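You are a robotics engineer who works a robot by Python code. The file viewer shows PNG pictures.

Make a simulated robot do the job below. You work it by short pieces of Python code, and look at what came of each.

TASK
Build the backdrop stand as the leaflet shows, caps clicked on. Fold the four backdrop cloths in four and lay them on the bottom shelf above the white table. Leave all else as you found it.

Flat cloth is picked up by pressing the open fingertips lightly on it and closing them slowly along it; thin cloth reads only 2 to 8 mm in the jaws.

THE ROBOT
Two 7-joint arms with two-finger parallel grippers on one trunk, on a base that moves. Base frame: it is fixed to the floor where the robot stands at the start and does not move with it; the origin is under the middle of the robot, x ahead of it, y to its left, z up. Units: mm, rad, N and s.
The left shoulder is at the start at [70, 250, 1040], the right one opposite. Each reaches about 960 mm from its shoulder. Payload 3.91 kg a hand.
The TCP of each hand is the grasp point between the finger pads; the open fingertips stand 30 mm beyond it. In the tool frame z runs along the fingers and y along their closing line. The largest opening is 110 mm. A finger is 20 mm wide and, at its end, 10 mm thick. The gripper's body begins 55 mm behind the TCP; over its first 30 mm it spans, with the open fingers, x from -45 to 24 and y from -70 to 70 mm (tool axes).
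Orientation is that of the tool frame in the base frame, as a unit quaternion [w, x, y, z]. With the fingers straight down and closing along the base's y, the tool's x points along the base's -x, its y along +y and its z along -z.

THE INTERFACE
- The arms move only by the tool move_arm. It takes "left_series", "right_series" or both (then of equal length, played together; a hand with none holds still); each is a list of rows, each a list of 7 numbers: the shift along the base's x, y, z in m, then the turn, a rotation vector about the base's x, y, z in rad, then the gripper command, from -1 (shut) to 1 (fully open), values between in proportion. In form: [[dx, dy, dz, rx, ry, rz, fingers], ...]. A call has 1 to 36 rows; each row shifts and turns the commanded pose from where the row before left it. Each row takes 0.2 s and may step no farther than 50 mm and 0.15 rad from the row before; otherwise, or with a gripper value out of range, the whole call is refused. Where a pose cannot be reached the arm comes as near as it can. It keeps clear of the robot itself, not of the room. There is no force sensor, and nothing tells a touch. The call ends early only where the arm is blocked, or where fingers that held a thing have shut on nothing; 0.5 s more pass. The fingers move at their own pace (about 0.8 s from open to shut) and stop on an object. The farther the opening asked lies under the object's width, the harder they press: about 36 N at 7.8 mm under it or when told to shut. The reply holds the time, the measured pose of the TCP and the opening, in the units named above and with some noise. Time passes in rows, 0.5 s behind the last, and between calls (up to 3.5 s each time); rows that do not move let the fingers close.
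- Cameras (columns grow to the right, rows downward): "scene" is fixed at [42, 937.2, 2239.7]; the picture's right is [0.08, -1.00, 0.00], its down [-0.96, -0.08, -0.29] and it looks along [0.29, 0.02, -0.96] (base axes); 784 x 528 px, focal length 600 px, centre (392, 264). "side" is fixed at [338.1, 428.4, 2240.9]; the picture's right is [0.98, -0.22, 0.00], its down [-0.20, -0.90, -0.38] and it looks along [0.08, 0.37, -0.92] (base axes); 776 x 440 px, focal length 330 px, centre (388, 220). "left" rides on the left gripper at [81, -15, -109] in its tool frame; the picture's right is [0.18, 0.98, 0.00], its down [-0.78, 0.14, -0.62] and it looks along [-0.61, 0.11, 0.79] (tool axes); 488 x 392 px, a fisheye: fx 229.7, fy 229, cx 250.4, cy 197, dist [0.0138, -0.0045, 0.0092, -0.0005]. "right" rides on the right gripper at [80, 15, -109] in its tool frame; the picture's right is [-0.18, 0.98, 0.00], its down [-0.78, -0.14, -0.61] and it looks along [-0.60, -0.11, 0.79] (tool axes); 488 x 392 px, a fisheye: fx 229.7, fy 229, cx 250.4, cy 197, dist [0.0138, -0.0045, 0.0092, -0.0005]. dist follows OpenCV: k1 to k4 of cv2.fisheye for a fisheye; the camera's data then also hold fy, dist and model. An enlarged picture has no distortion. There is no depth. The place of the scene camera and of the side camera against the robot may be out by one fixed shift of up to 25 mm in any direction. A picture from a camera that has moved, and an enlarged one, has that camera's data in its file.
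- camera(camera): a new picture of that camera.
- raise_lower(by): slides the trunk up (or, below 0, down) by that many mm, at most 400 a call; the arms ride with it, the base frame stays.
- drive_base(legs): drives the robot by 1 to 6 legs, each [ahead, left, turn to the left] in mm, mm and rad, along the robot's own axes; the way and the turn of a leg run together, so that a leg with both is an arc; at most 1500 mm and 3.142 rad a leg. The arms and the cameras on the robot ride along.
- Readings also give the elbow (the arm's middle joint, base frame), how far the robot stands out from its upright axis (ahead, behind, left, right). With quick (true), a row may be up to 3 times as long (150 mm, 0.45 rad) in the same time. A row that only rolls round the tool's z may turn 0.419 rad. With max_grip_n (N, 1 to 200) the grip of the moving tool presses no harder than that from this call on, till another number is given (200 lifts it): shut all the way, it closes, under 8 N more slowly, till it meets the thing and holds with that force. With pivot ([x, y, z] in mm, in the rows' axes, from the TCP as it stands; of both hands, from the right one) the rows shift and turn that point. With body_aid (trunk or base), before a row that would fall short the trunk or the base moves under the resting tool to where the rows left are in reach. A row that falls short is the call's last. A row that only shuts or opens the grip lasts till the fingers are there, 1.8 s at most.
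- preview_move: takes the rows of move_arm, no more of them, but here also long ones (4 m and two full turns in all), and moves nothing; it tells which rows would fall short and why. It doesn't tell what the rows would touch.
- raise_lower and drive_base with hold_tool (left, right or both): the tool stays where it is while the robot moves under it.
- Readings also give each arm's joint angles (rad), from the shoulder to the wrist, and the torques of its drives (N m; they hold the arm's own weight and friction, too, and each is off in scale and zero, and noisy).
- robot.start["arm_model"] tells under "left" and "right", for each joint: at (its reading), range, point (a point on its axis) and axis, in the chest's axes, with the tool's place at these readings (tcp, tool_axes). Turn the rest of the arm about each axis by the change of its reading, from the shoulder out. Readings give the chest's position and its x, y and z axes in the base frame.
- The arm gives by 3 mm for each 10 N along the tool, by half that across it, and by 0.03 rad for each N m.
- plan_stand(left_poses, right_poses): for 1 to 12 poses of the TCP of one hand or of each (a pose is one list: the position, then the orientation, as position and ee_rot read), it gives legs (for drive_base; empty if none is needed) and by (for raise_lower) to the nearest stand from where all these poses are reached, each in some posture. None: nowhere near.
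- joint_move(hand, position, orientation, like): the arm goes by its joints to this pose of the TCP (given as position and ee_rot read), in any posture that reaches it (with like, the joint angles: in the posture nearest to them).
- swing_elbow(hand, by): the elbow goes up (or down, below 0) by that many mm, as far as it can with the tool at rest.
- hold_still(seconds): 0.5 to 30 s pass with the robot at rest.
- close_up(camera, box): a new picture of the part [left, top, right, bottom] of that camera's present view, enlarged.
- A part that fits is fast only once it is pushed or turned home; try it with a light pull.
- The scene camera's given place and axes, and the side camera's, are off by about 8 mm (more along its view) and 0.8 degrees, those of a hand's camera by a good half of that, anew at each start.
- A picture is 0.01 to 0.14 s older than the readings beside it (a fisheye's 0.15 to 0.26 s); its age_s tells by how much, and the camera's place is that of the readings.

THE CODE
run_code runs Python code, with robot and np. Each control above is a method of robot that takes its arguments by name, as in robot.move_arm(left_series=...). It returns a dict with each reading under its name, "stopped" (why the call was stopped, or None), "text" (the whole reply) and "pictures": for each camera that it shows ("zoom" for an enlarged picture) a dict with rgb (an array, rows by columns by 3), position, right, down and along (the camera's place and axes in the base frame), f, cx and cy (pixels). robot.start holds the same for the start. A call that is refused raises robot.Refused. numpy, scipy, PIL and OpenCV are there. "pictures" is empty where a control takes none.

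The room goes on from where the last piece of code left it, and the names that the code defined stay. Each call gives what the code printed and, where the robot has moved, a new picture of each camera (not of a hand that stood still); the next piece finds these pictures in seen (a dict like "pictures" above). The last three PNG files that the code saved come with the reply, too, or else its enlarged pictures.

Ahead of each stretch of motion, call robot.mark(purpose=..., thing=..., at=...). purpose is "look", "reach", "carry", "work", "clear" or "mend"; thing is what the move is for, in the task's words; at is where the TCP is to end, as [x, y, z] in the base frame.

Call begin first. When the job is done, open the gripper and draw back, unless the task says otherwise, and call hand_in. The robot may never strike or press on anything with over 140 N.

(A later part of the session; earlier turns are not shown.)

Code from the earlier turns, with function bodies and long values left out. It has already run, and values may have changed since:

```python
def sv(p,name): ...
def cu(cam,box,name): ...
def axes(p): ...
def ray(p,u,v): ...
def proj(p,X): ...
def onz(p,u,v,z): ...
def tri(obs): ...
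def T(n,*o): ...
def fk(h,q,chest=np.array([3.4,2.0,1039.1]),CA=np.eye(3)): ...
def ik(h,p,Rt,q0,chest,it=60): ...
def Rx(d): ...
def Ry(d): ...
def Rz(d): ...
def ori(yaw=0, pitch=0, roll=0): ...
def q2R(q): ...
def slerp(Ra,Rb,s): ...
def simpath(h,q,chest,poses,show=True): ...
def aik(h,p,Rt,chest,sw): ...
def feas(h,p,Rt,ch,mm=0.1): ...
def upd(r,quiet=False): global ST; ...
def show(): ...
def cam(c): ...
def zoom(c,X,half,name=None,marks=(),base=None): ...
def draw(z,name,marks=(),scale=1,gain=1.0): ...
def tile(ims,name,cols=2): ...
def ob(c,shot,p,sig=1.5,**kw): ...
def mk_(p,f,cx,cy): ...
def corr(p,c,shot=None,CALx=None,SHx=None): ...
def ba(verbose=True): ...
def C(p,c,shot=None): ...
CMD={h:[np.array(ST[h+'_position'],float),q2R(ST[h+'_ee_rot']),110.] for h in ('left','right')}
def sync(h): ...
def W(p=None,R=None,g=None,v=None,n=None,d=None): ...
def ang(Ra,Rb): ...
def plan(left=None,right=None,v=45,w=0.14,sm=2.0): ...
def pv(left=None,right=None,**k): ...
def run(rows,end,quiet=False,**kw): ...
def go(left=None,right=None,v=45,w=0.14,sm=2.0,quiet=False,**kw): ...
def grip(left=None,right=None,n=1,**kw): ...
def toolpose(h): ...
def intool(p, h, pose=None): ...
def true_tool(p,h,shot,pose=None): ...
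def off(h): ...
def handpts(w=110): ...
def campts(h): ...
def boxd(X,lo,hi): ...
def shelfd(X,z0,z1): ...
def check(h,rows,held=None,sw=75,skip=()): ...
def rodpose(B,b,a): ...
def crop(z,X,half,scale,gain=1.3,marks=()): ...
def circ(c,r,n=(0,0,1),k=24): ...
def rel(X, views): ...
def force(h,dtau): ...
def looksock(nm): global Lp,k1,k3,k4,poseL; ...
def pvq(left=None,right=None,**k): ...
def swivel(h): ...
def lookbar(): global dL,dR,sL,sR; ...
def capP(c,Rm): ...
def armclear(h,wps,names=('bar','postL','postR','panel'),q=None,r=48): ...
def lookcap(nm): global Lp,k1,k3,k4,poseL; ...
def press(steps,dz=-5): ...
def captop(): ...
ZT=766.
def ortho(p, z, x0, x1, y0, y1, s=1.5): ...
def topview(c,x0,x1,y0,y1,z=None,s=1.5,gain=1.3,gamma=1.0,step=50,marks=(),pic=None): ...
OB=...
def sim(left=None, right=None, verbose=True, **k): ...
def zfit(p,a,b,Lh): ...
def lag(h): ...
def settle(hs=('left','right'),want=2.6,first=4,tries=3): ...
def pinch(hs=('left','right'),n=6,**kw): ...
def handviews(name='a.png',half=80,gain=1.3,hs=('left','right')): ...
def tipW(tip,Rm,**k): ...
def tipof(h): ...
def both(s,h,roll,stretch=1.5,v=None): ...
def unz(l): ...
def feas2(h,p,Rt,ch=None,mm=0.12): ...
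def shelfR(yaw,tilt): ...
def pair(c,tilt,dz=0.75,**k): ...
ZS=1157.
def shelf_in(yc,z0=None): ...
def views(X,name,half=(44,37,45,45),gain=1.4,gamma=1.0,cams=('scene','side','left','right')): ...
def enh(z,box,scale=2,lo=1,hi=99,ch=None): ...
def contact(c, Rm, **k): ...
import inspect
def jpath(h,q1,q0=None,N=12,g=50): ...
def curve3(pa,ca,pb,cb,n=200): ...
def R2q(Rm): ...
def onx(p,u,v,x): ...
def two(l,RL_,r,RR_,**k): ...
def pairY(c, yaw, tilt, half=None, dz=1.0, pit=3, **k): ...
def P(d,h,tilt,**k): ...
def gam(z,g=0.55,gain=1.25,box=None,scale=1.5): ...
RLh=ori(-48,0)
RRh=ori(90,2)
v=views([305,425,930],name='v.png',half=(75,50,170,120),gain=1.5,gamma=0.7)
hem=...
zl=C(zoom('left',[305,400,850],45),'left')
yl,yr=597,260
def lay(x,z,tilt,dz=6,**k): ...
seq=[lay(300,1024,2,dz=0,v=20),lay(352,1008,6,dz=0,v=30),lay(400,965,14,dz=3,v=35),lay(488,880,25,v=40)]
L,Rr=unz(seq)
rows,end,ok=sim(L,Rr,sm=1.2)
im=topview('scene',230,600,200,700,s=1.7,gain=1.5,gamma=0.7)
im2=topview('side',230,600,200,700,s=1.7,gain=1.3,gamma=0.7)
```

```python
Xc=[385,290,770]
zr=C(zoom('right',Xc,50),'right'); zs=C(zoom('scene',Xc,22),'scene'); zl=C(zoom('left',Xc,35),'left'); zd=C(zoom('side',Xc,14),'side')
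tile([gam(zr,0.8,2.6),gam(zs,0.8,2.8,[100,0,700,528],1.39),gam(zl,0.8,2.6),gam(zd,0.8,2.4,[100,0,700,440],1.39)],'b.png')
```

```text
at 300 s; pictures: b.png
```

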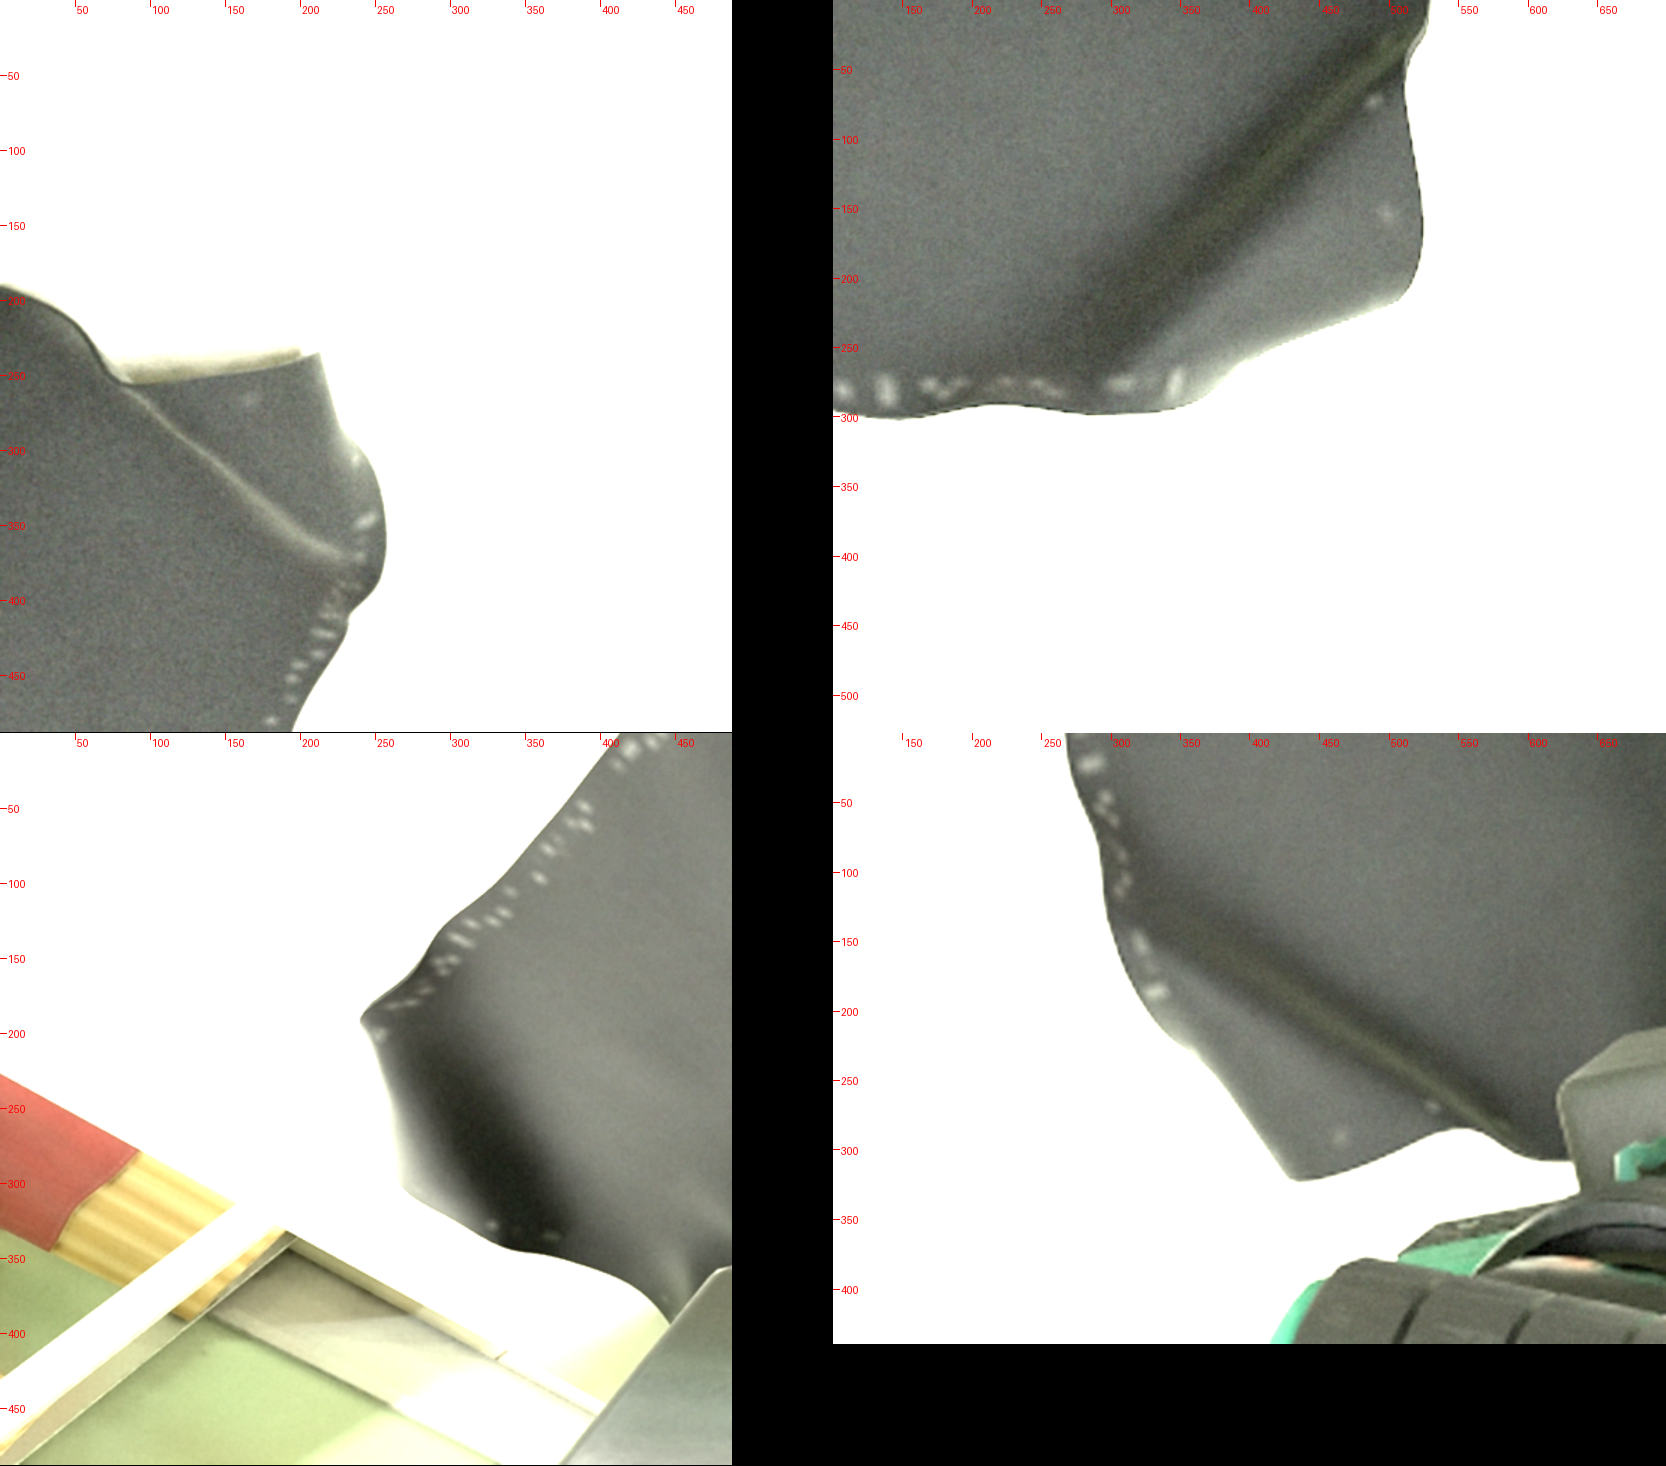

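```python
RLe=ori(-45,5); RRe=Ry(-42)@ori(88,3); RR0=CMD['right'][1]
seq=[two((456,607,93),RLh,(457,268,90),slerp(RR0,RRe,.35),v=30),
     two((425,617,52),slerp(RLh,RLe,.6),(428,276,53),slerp(RR0,RRe,.75),v=30),
     two((406,622,13),RLe,(409,281,20),RRe,v=22)]
L,Rr=unz(seq); rows,end,ok=sim(L,Rr,sm=1.2)
if ok: run(rows,end)
def tv(x0=300,x1=600,y0=200,y1=700,s=1.7,gain=1.5,gamma=0.7,name='a.png',hands=False):
    ims=[topview('scene',x0,x1,y0,y1,s=s,gain=gain,gamma=gamma),topview('side',x0,x1,y0,y1,s=s,gain=gain*0.87,gamma=gamma)]
    if hands: ims+=[topview(h,x0,x1,y0,y1,s=s,gain=gain,gamma=gamma,pic=C(cam(h),h)) for h in ('left','right')]
    tile(ims,name)
tv(hands=True,name='t1.png')
```

```text
7 rows; ik err 0.000 limit (0.35, 'left', 3, 6) {('l', 'hand', 'table'): (18, 6), ('r', 'hand', 'table'): (19, 6)}
   every row is in reach
   left [1.63, 0.54, -2.22, 1.84, 1.39, -0.89, 0.57] [ 297.4  923.2 1211.4]
   right [1.17, 0.88, -1.9, 2.14, 0.19, -1.15, 0.17] [ 190.5  -65.4 1090.5]
left [404.3 623.7 807.7] err [ 0.1 -0.1 -1.2] rot(mrad) [-4.1  2.3  0.4] w 2.0 q [1.6, 0.56, -2.16, 1.84, 1.37, -0.94, 0.56] elb [ 291.1  934.1 1197. ] t 302.9
right [390.9 278.7 806.5] err [ 2.  -0.7 -1.7] rot(mrad) [-2.1  0.6 -4.1] w 1.9 q [1.17, 0.89, -1.89, 2.14, 0.19, -1.15, 0.17] elb [ 186.  -65. 1090.] t 302.9
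at 303 s; pictures: scene, right, left, side, t1.png
```

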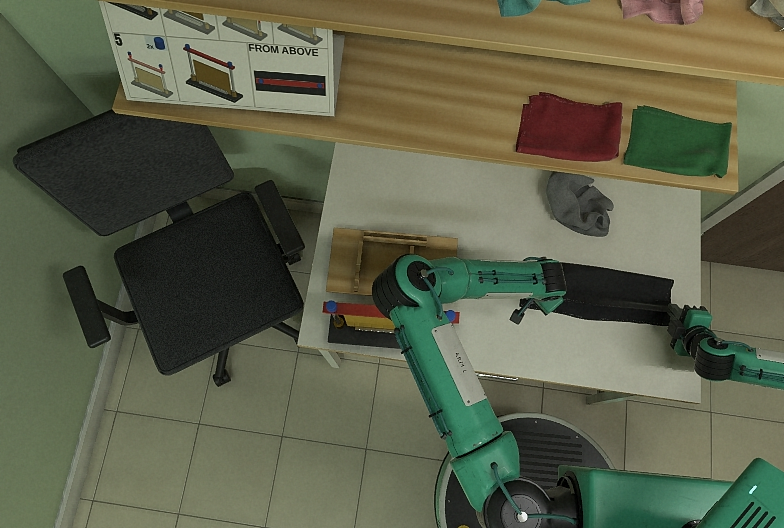

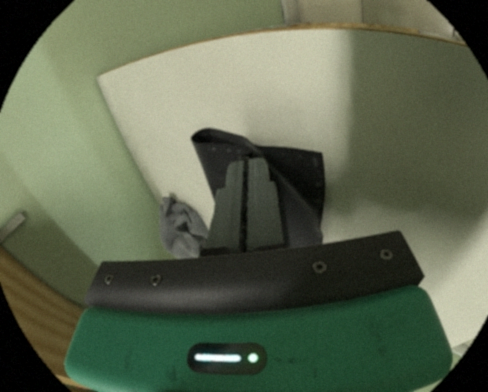

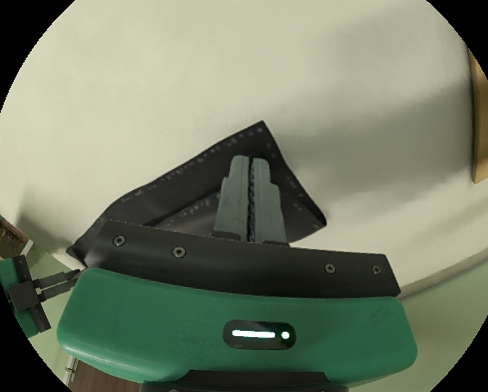

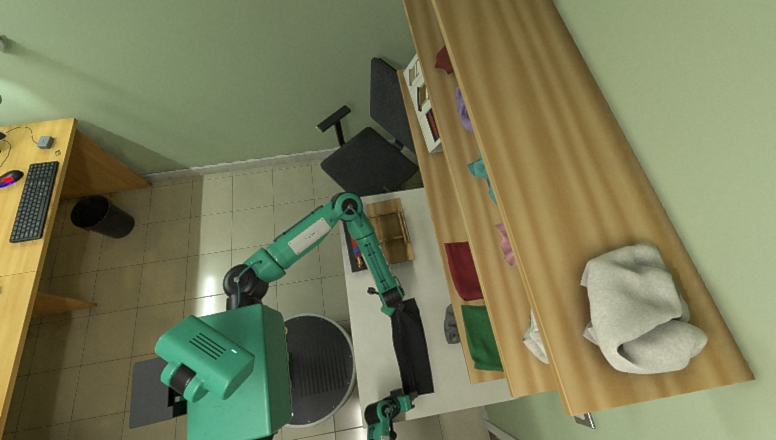

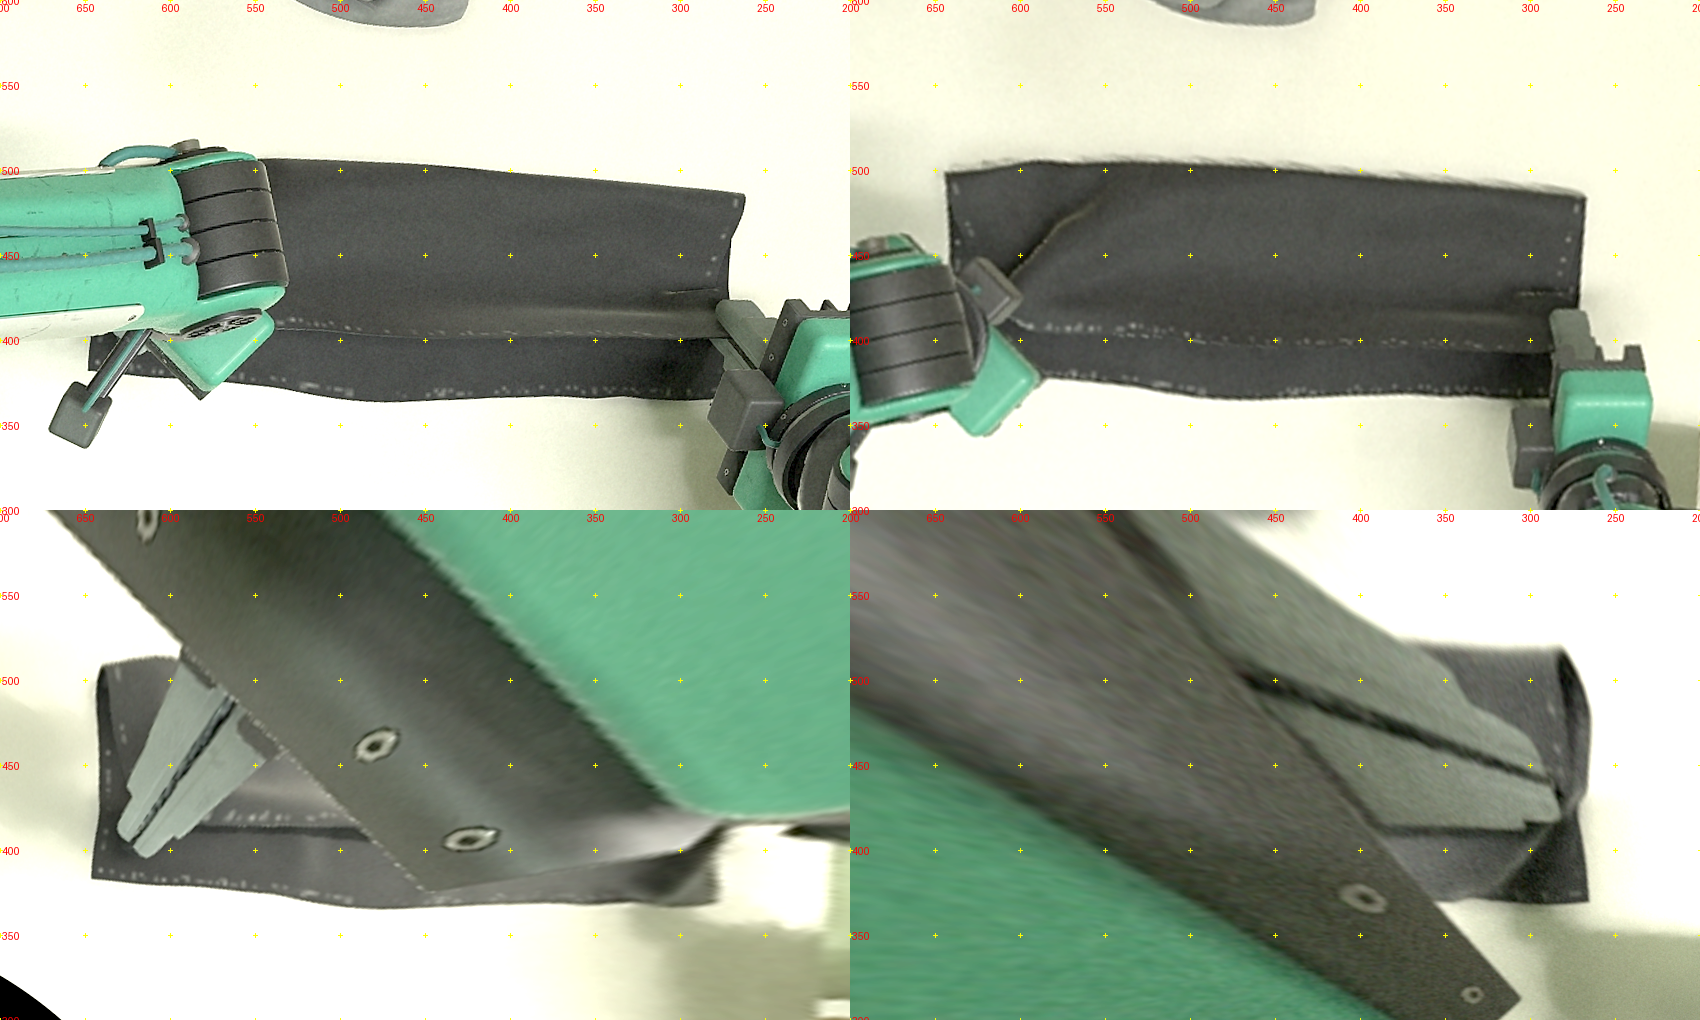

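```python
RL2=ori(-3,3)
a,b=two((388,626,12),RLe,(388,283,19),RRe,v=15)
L=[a,W(g=24,n=2),tipW([380,634,ZT+45],RLe,v=20)]
Rr=[b,W(g=16,n=2),tipW([362,281,ZT+45],RRe,v=20)]
rows,end,ok=sim(L,Rr,sm=0.6)
if ok: run(rows,end)
tv(hands=True,name='t2.png')
```

```text
6 rows; ik err 0.000 limit (0.22, 'right', 4, 5) {('l', 'hand', 'table'): (17, 1), ('r', 'hand', 'table'): (15, 2)}
   every row is in reach
   left [1.66, 0.63, -2.16, 1.96, 1.37, -0.97, 0.6] [ 278.1  953.8 1219. ]
   right [1.17, 0.94, -1.9, 2.3, 0.16, -1.25, 0.19] [ 174.3  -78.8 1093.6]
left [378.9 636.4 839.8] err [ 0.7  0.6 -1.1] rot(mrad) [-3.3  4.2  0.4] w 23.8 q [1.65, 0.64, -2.15, 1.97, 1.36, -0.98, 0.6] elb [ 276.1  957.9 1215. ] t 304.9
right [343.7 279.2 830.6] err [ 1.8 -0.2 -2.6] rot(mrad) [-0.2 -1.2 -5. ] w 15.8 q [1.17, 0.94, -1.91, 2.3, 0.15, -1.25, 0.2] elb [ 172.   -77.1 1095. ] t 304.9
at 305 s; pictures: scene, right, left, side, t2.png
```

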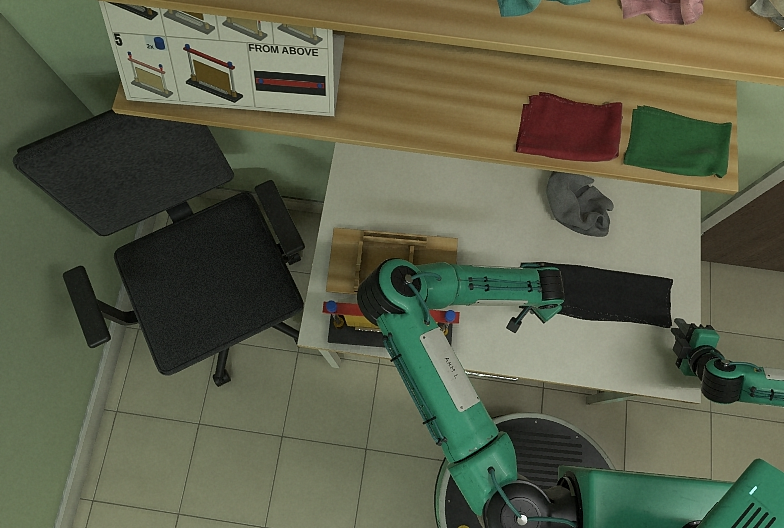

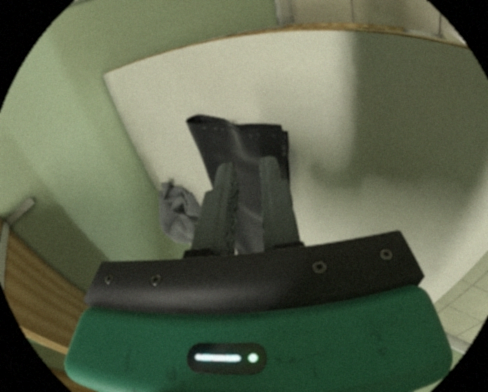

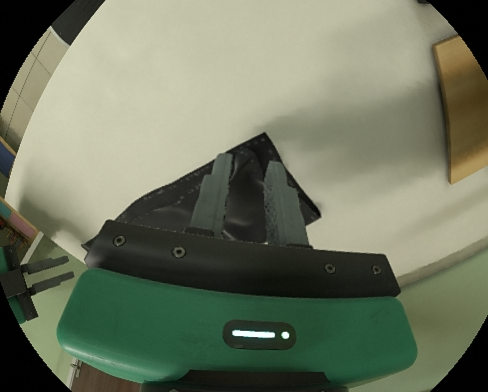

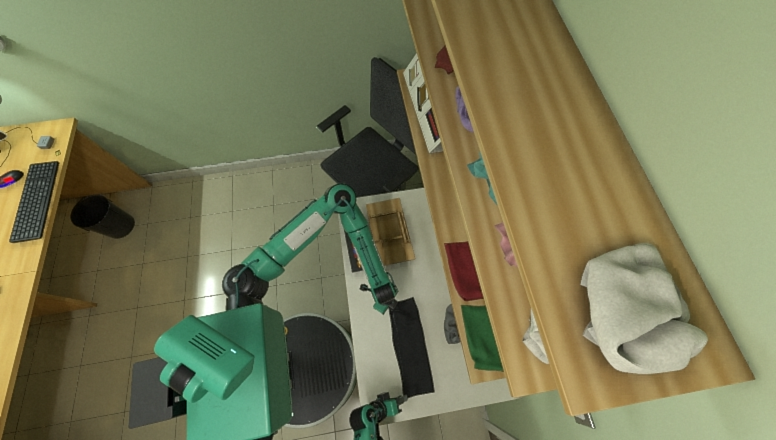

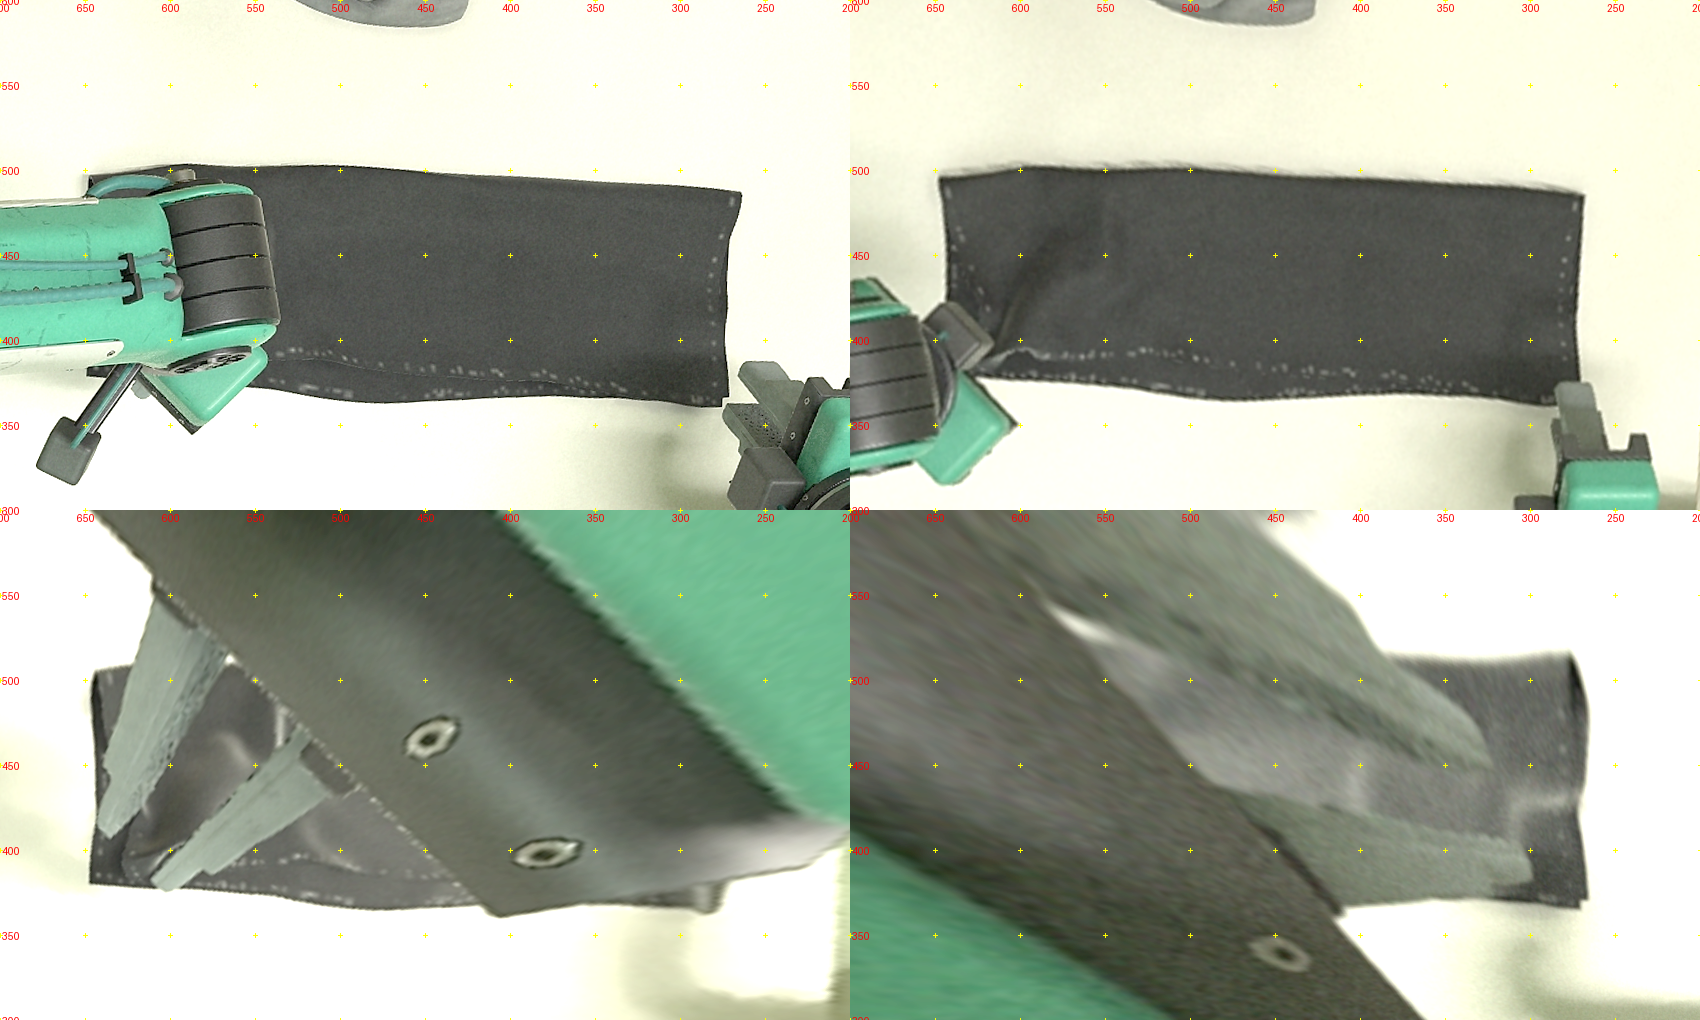

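```python
zs=C(zoom('scene',[720,1150,1250],70),'scene'); zd=C(zoom('side',[700,1200,1250],60),'side')
tile([gam(zs,1,1.3,scale=1.2),gam(zd,1,1.2,scale=1.2)],'b.png')
```

```text
at 305 s; pictures: b.png
```

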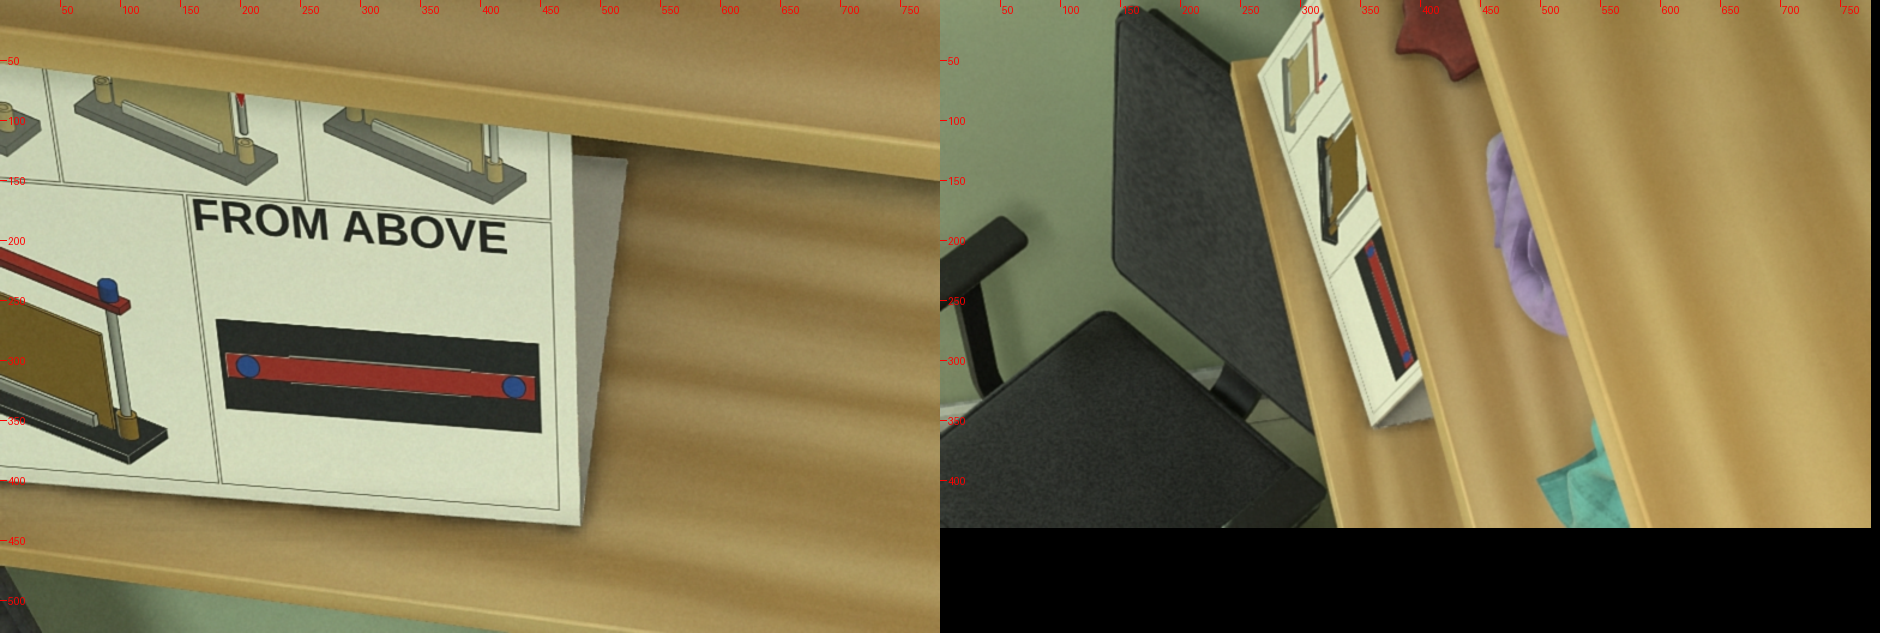

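```python
print('bottom',tri([(zs,483,437),(zd,361,354)]),'back',onz(zs,522,131,ZS))
for uv in [(481,330),(479,220),(477,112)]:
    o,d=ray(zs,*uv); print(np.round(o+d*(1107-o[1])/d[1]))
print('blue dot',tri([(zs,428,322),(zd,389,297)]))
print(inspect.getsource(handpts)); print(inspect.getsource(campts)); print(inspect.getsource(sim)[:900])
```

```text
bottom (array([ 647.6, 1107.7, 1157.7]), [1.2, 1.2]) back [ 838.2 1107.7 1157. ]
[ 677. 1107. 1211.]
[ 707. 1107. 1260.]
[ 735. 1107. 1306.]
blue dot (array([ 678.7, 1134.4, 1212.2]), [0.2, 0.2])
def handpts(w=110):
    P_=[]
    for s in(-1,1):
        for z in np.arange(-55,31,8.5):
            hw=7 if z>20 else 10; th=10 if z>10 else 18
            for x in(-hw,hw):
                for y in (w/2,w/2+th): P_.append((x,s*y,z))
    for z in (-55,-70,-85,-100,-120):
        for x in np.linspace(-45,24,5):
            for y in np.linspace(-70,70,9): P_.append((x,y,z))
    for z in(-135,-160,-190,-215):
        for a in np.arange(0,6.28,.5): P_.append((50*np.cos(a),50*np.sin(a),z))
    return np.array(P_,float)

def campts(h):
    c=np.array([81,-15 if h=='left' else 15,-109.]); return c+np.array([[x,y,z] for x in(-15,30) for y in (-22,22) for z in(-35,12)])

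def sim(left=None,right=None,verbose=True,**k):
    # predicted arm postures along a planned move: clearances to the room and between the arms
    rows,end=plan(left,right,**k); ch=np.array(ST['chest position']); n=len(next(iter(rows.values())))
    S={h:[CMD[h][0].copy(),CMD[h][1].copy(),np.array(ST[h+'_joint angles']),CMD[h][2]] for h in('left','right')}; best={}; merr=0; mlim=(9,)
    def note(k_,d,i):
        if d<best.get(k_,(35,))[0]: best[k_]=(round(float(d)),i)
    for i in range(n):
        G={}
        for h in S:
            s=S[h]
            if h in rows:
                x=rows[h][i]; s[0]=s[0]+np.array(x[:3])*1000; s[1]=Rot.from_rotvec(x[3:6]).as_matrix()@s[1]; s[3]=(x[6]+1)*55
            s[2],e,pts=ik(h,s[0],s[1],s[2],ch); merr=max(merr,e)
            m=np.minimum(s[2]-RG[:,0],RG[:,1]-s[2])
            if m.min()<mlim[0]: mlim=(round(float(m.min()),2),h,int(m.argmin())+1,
at 305 s; pictures: none, as the robot has not moved
```

```python
for i,h_ in enumerate(range(0,260,20)): OB['leaf%d'%i]=([648+0.58*h_,1107,1157+h_],[850,1560,1177+h_])
PIT=12; yw=-2.4
RL2=ori(yw,PIT); RR2=ori(yw+180,PIT)
pL=np.array([399,459.5,765.0]); pR=np.array([481,456,762.6])
L=[tipW([372,600,ZT+58],slerp(CMD['left'][1],RL2,.4),g=40),tipW([378,535,ZT+55],slerp(CMD['left'][1],RL2,.8),g=48),tipW(pL+[-4,0,32],RL2,g=48),tipW(pL+[0,0,5],RL2,v=20)]
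Rr=[tipW([420,310,ZT+68],slerp(CMD['right'][1],RR2,.4),g=40),tipW([482,385,ZT+58],slerp(CMD['right'][1],RR2,.85),g=48),tipW(pR+[4,0,34],RR2,g=48),tipW(pR+[0,0,5],RR2,v=20)]
rows,end,ok=sim(L,Rr,sm=1)
```

```text
15 rows; ik err 0.000 limit (0.23, 'right', 4, 0) {('r', 'hand', 'table'): (6, 14), ('l', 'hand', 'table'): (9, 14), 'hand-hand': (29, 14)}
   every row is in reach
   left [1.46, 0.2, -2.02, 1.71, 1.15, -1.13, 1.64] [ 337.2  793.6 1148.5]
   right [1.47, 0.17, -2.03, 1.2, 1.85, -1.2, -2.15] [ 339.2  182.3 1150.9]
at 305 s; pictures: scene, side
```

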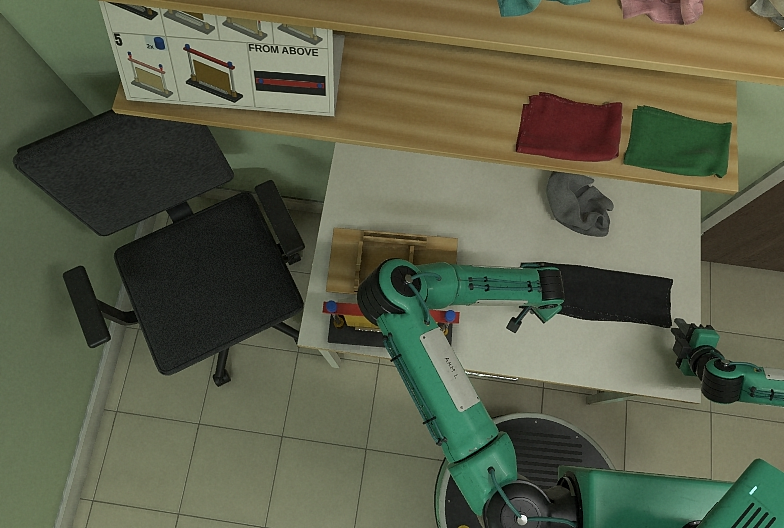

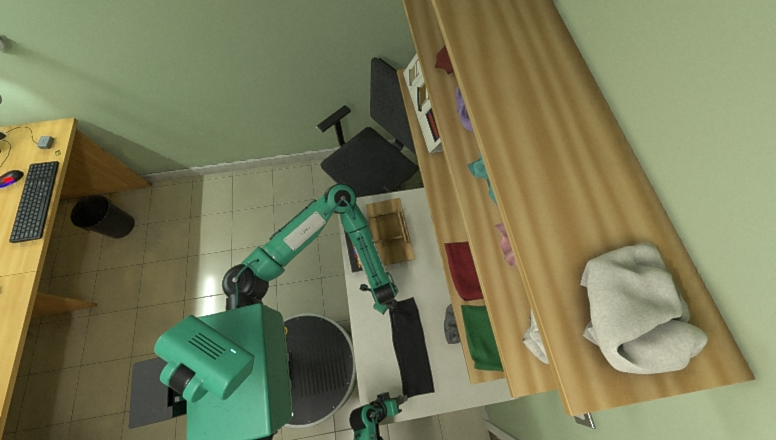

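```python
robot.mark(purpose='reach',thing='black backdrop cloth',at=[393,460,793])
run(rows,end); settle(first=5,want=3.2)
tv(hands=True,name='t3.png')
```

```text
left [393.1 459.4 797.9] err [ 0.3 -0.4 -1.4] rot(mrad) [-2.   1.   3.5] w 47.8 q [1.48, 0.19, -2.03, 1.72, 1.16, -1.12, 1.66] elb [ 338.   792.1 1152. ] t 308.4
right [489.  455.7 794.3] err [ 1.8 -0.  -2.6] rot(mrad) [ 1.6 -1.  -0.5] w 47.8 q [1.46, 0.18, -2.0, 1.21, 1.82, -1.22, -2.14] elb [ 336.   178.  1146.1] t 308.4
{'left': (796.4, np.float64(2.1)), 'right': (792.7, np.float64(0.8))}
{'left': (796.3, np.float64(3.5)), 'right': (792.2, np.float64(3.3))}
at 309 s; pictures: scene, right, left, side, t3.png
```

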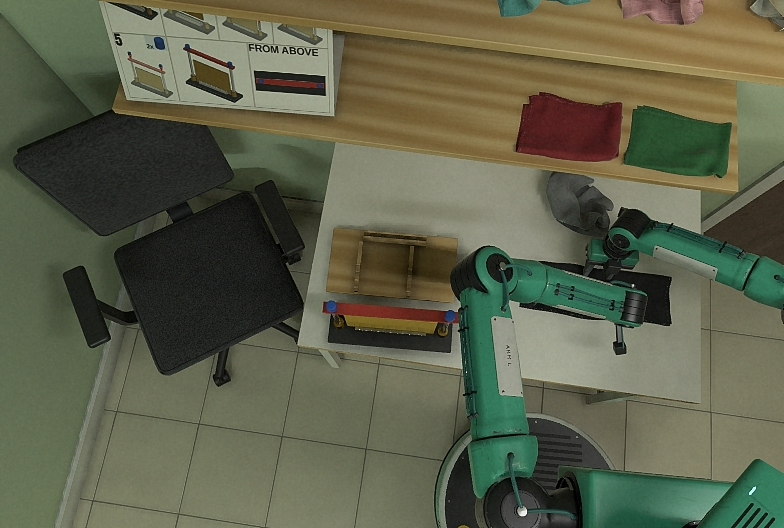

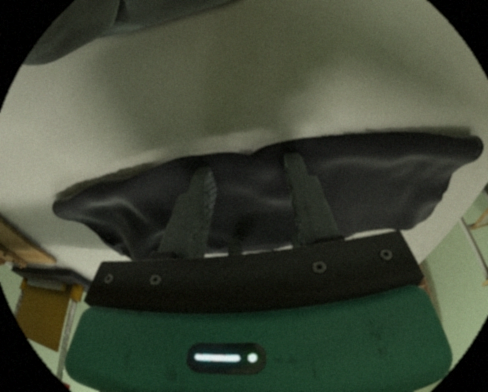

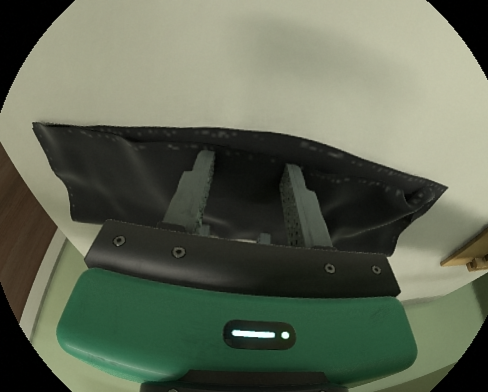

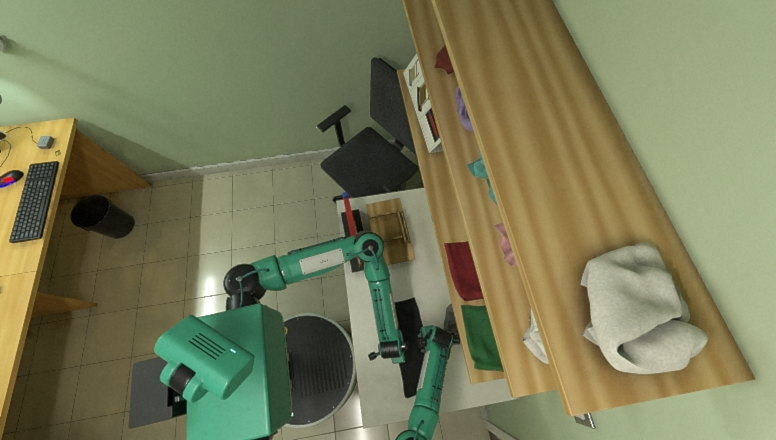

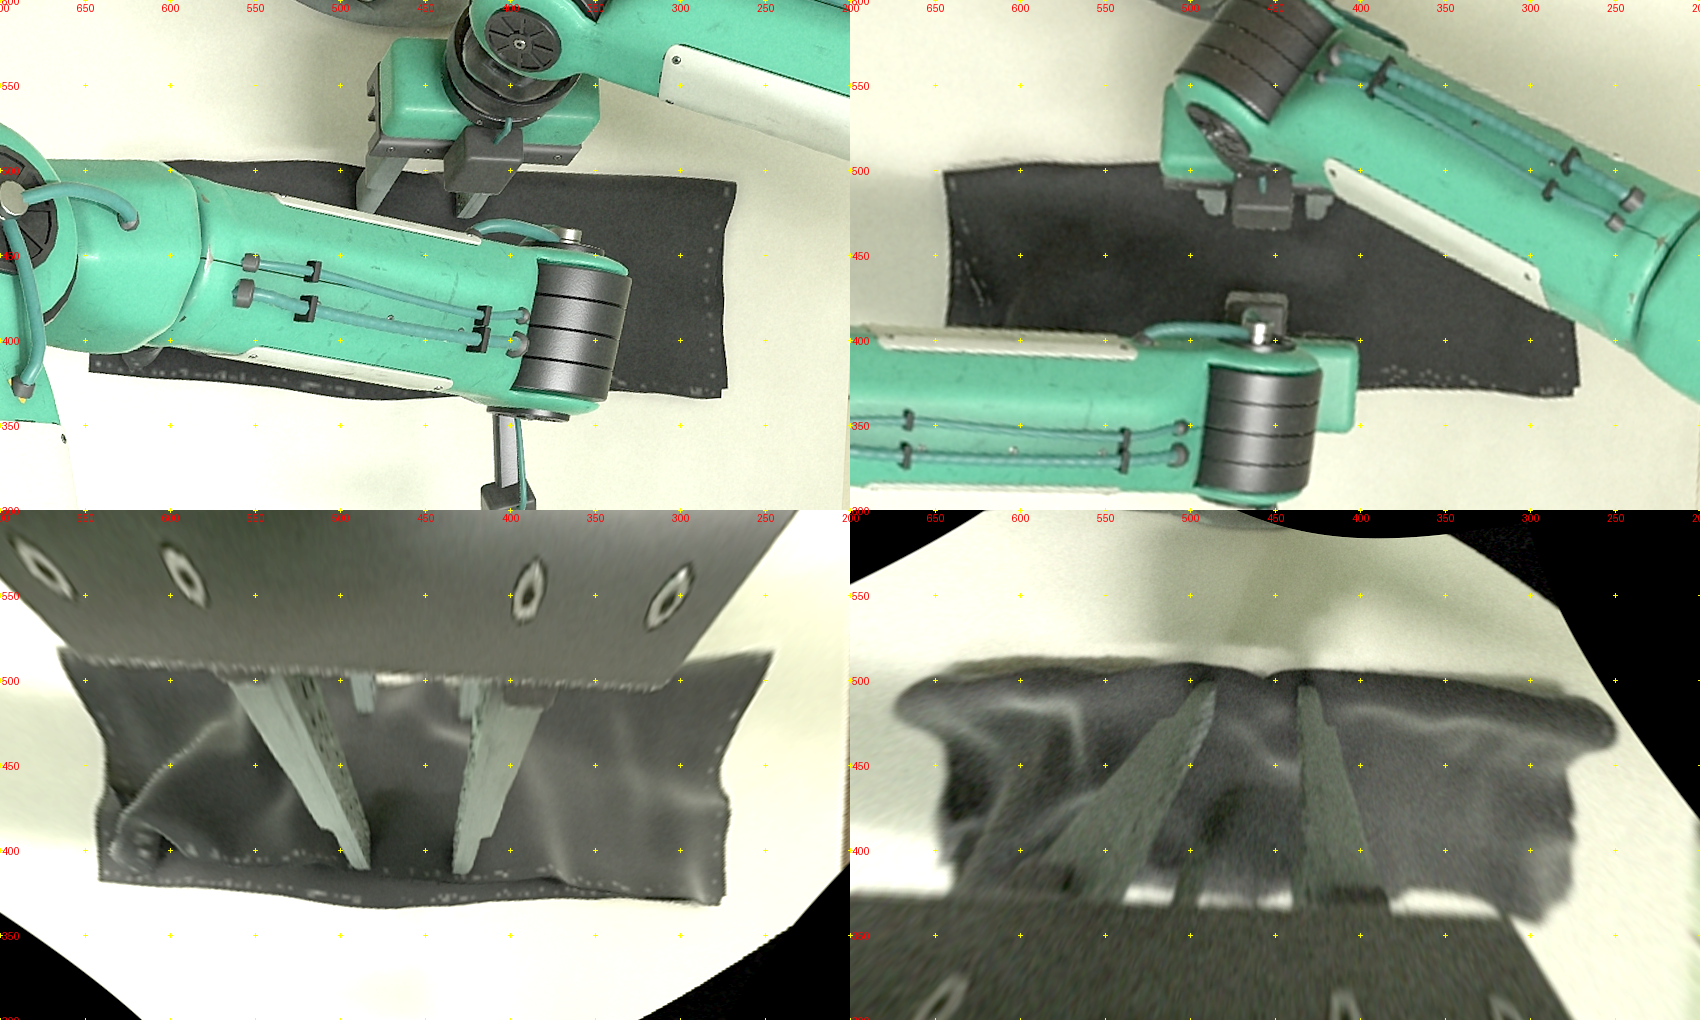

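```python
robot.mark(purpose='work',thing='black backdrop cloth',at=[380,500,1010])
pinch()
half_=np.linalg.norm((pR-pL)[:2])/2; c0=(pL+pR)/2
def PY(c,yaw,tilt,**k): return pairY(c,yaw,tilt,dz=1.2,pit=PIT,**k)
seq=[PY(c0+[-8,0,28],yw,0,v=22),PY(c0+[-45,0,80],yw-4,0,v=35),PY(c0+[-58,0,150],yw-16,0,v=40),PY(c0+[-55,5,215],yw-38,0,v=40)]
L,Rr=unz(seq); rows,end,ok=sim(L,Rr,sm=1)
```

```text
left [393.  458.8 796.4] err [ 0.2 -1.   3.6] rot(mrad) [-4.3 -2.9  5.2] w 7.2 q [1.47, 0.19, -2.03, 1.71, 1.15, -1.12, 1.66] elb [ 337.   792.1 1150. ] t 316.7
right [489.3 456.3 791.9] err [2.1 0.6 3. ] rot(mrad) [ 3.  -7.2 -4.7] w 7.6 q [1.45, 0.18, -1.99, 1.2, 1.81, -1.21, -2.14] elb [ 336.   180.1 1142. ] t 316.7
9 rows; ik err 0.000 limit (0.45, 'left', 4, 7) {('l', 'hand', 'table'): (12, 0), ('r', 'hand', 'table'): (8, 0), 'hand-hand': (28, 6), ('r', 'hand', 'shelf1'): (32, 8)}
   every row is in reach
   left [1.81, 0.42, -1.84, 2.06, 1.52, -1.19, 0.94] [ 306.7  878.3 1284.7]
   right [1.82, 0.44, -1.91, 1.71, 1.98, -1.25, -1.29] [ 303.6   78.8 1282.9]
at 317 s; pictures: scene, right, left, side
```

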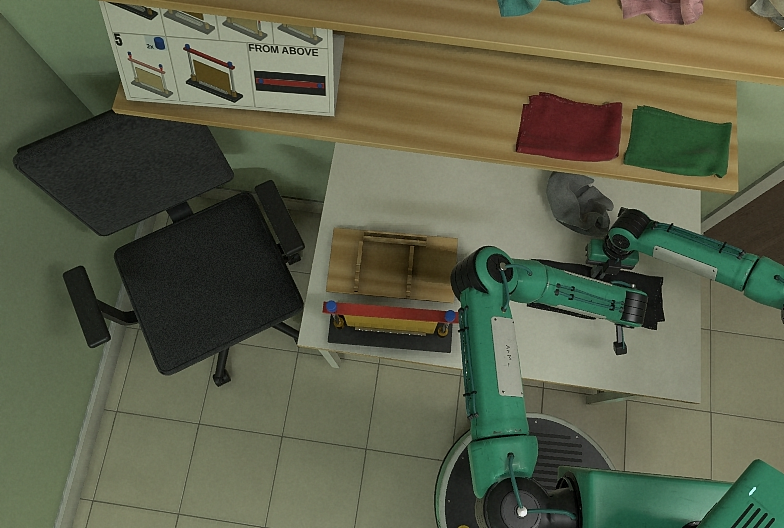

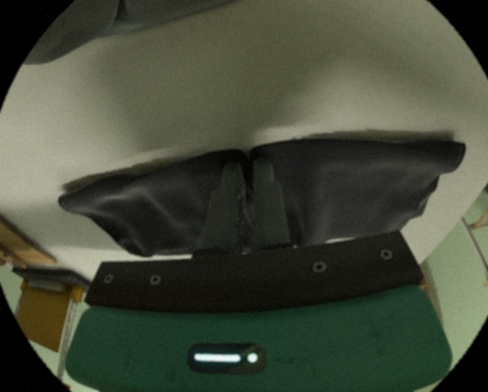

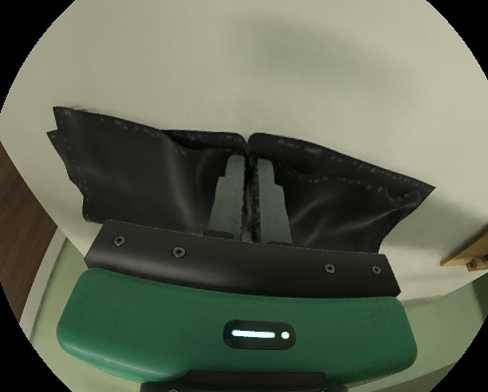

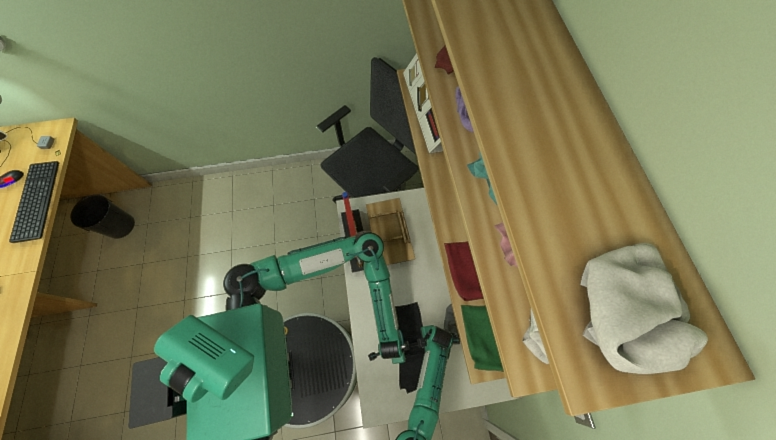

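```python
run(rows,end)
v=views(c0+[-55,5,130],name='v.png',half=(60,45,130,130),gain=1.5,gamma=0.7)
```

```text
left [ 349.   493.6 1008.6] err [ 0.   0.2 -0.7] rot(mrad) [-8.1  1.2  2.4] w 3.0 q [1.81, 0.42, -1.83, 2.07, 1.51, -1.2, 0.96] elb [ 308.2  881.1 1281.9] t 319.3
right [ 421.9  431.6 1004.6] err [ 0.9 -0.5 -2.3] rot(mrad) [-0.4 -4.  -8. ] w 2.9 q [1.83, 0.44, -1.93, 1.73, 1.97, -1.23, -1.28] elb [ 301.    78.9 1289.1] t 319.3
at 321 s; pictures: scene, right, left, side, v.png
```

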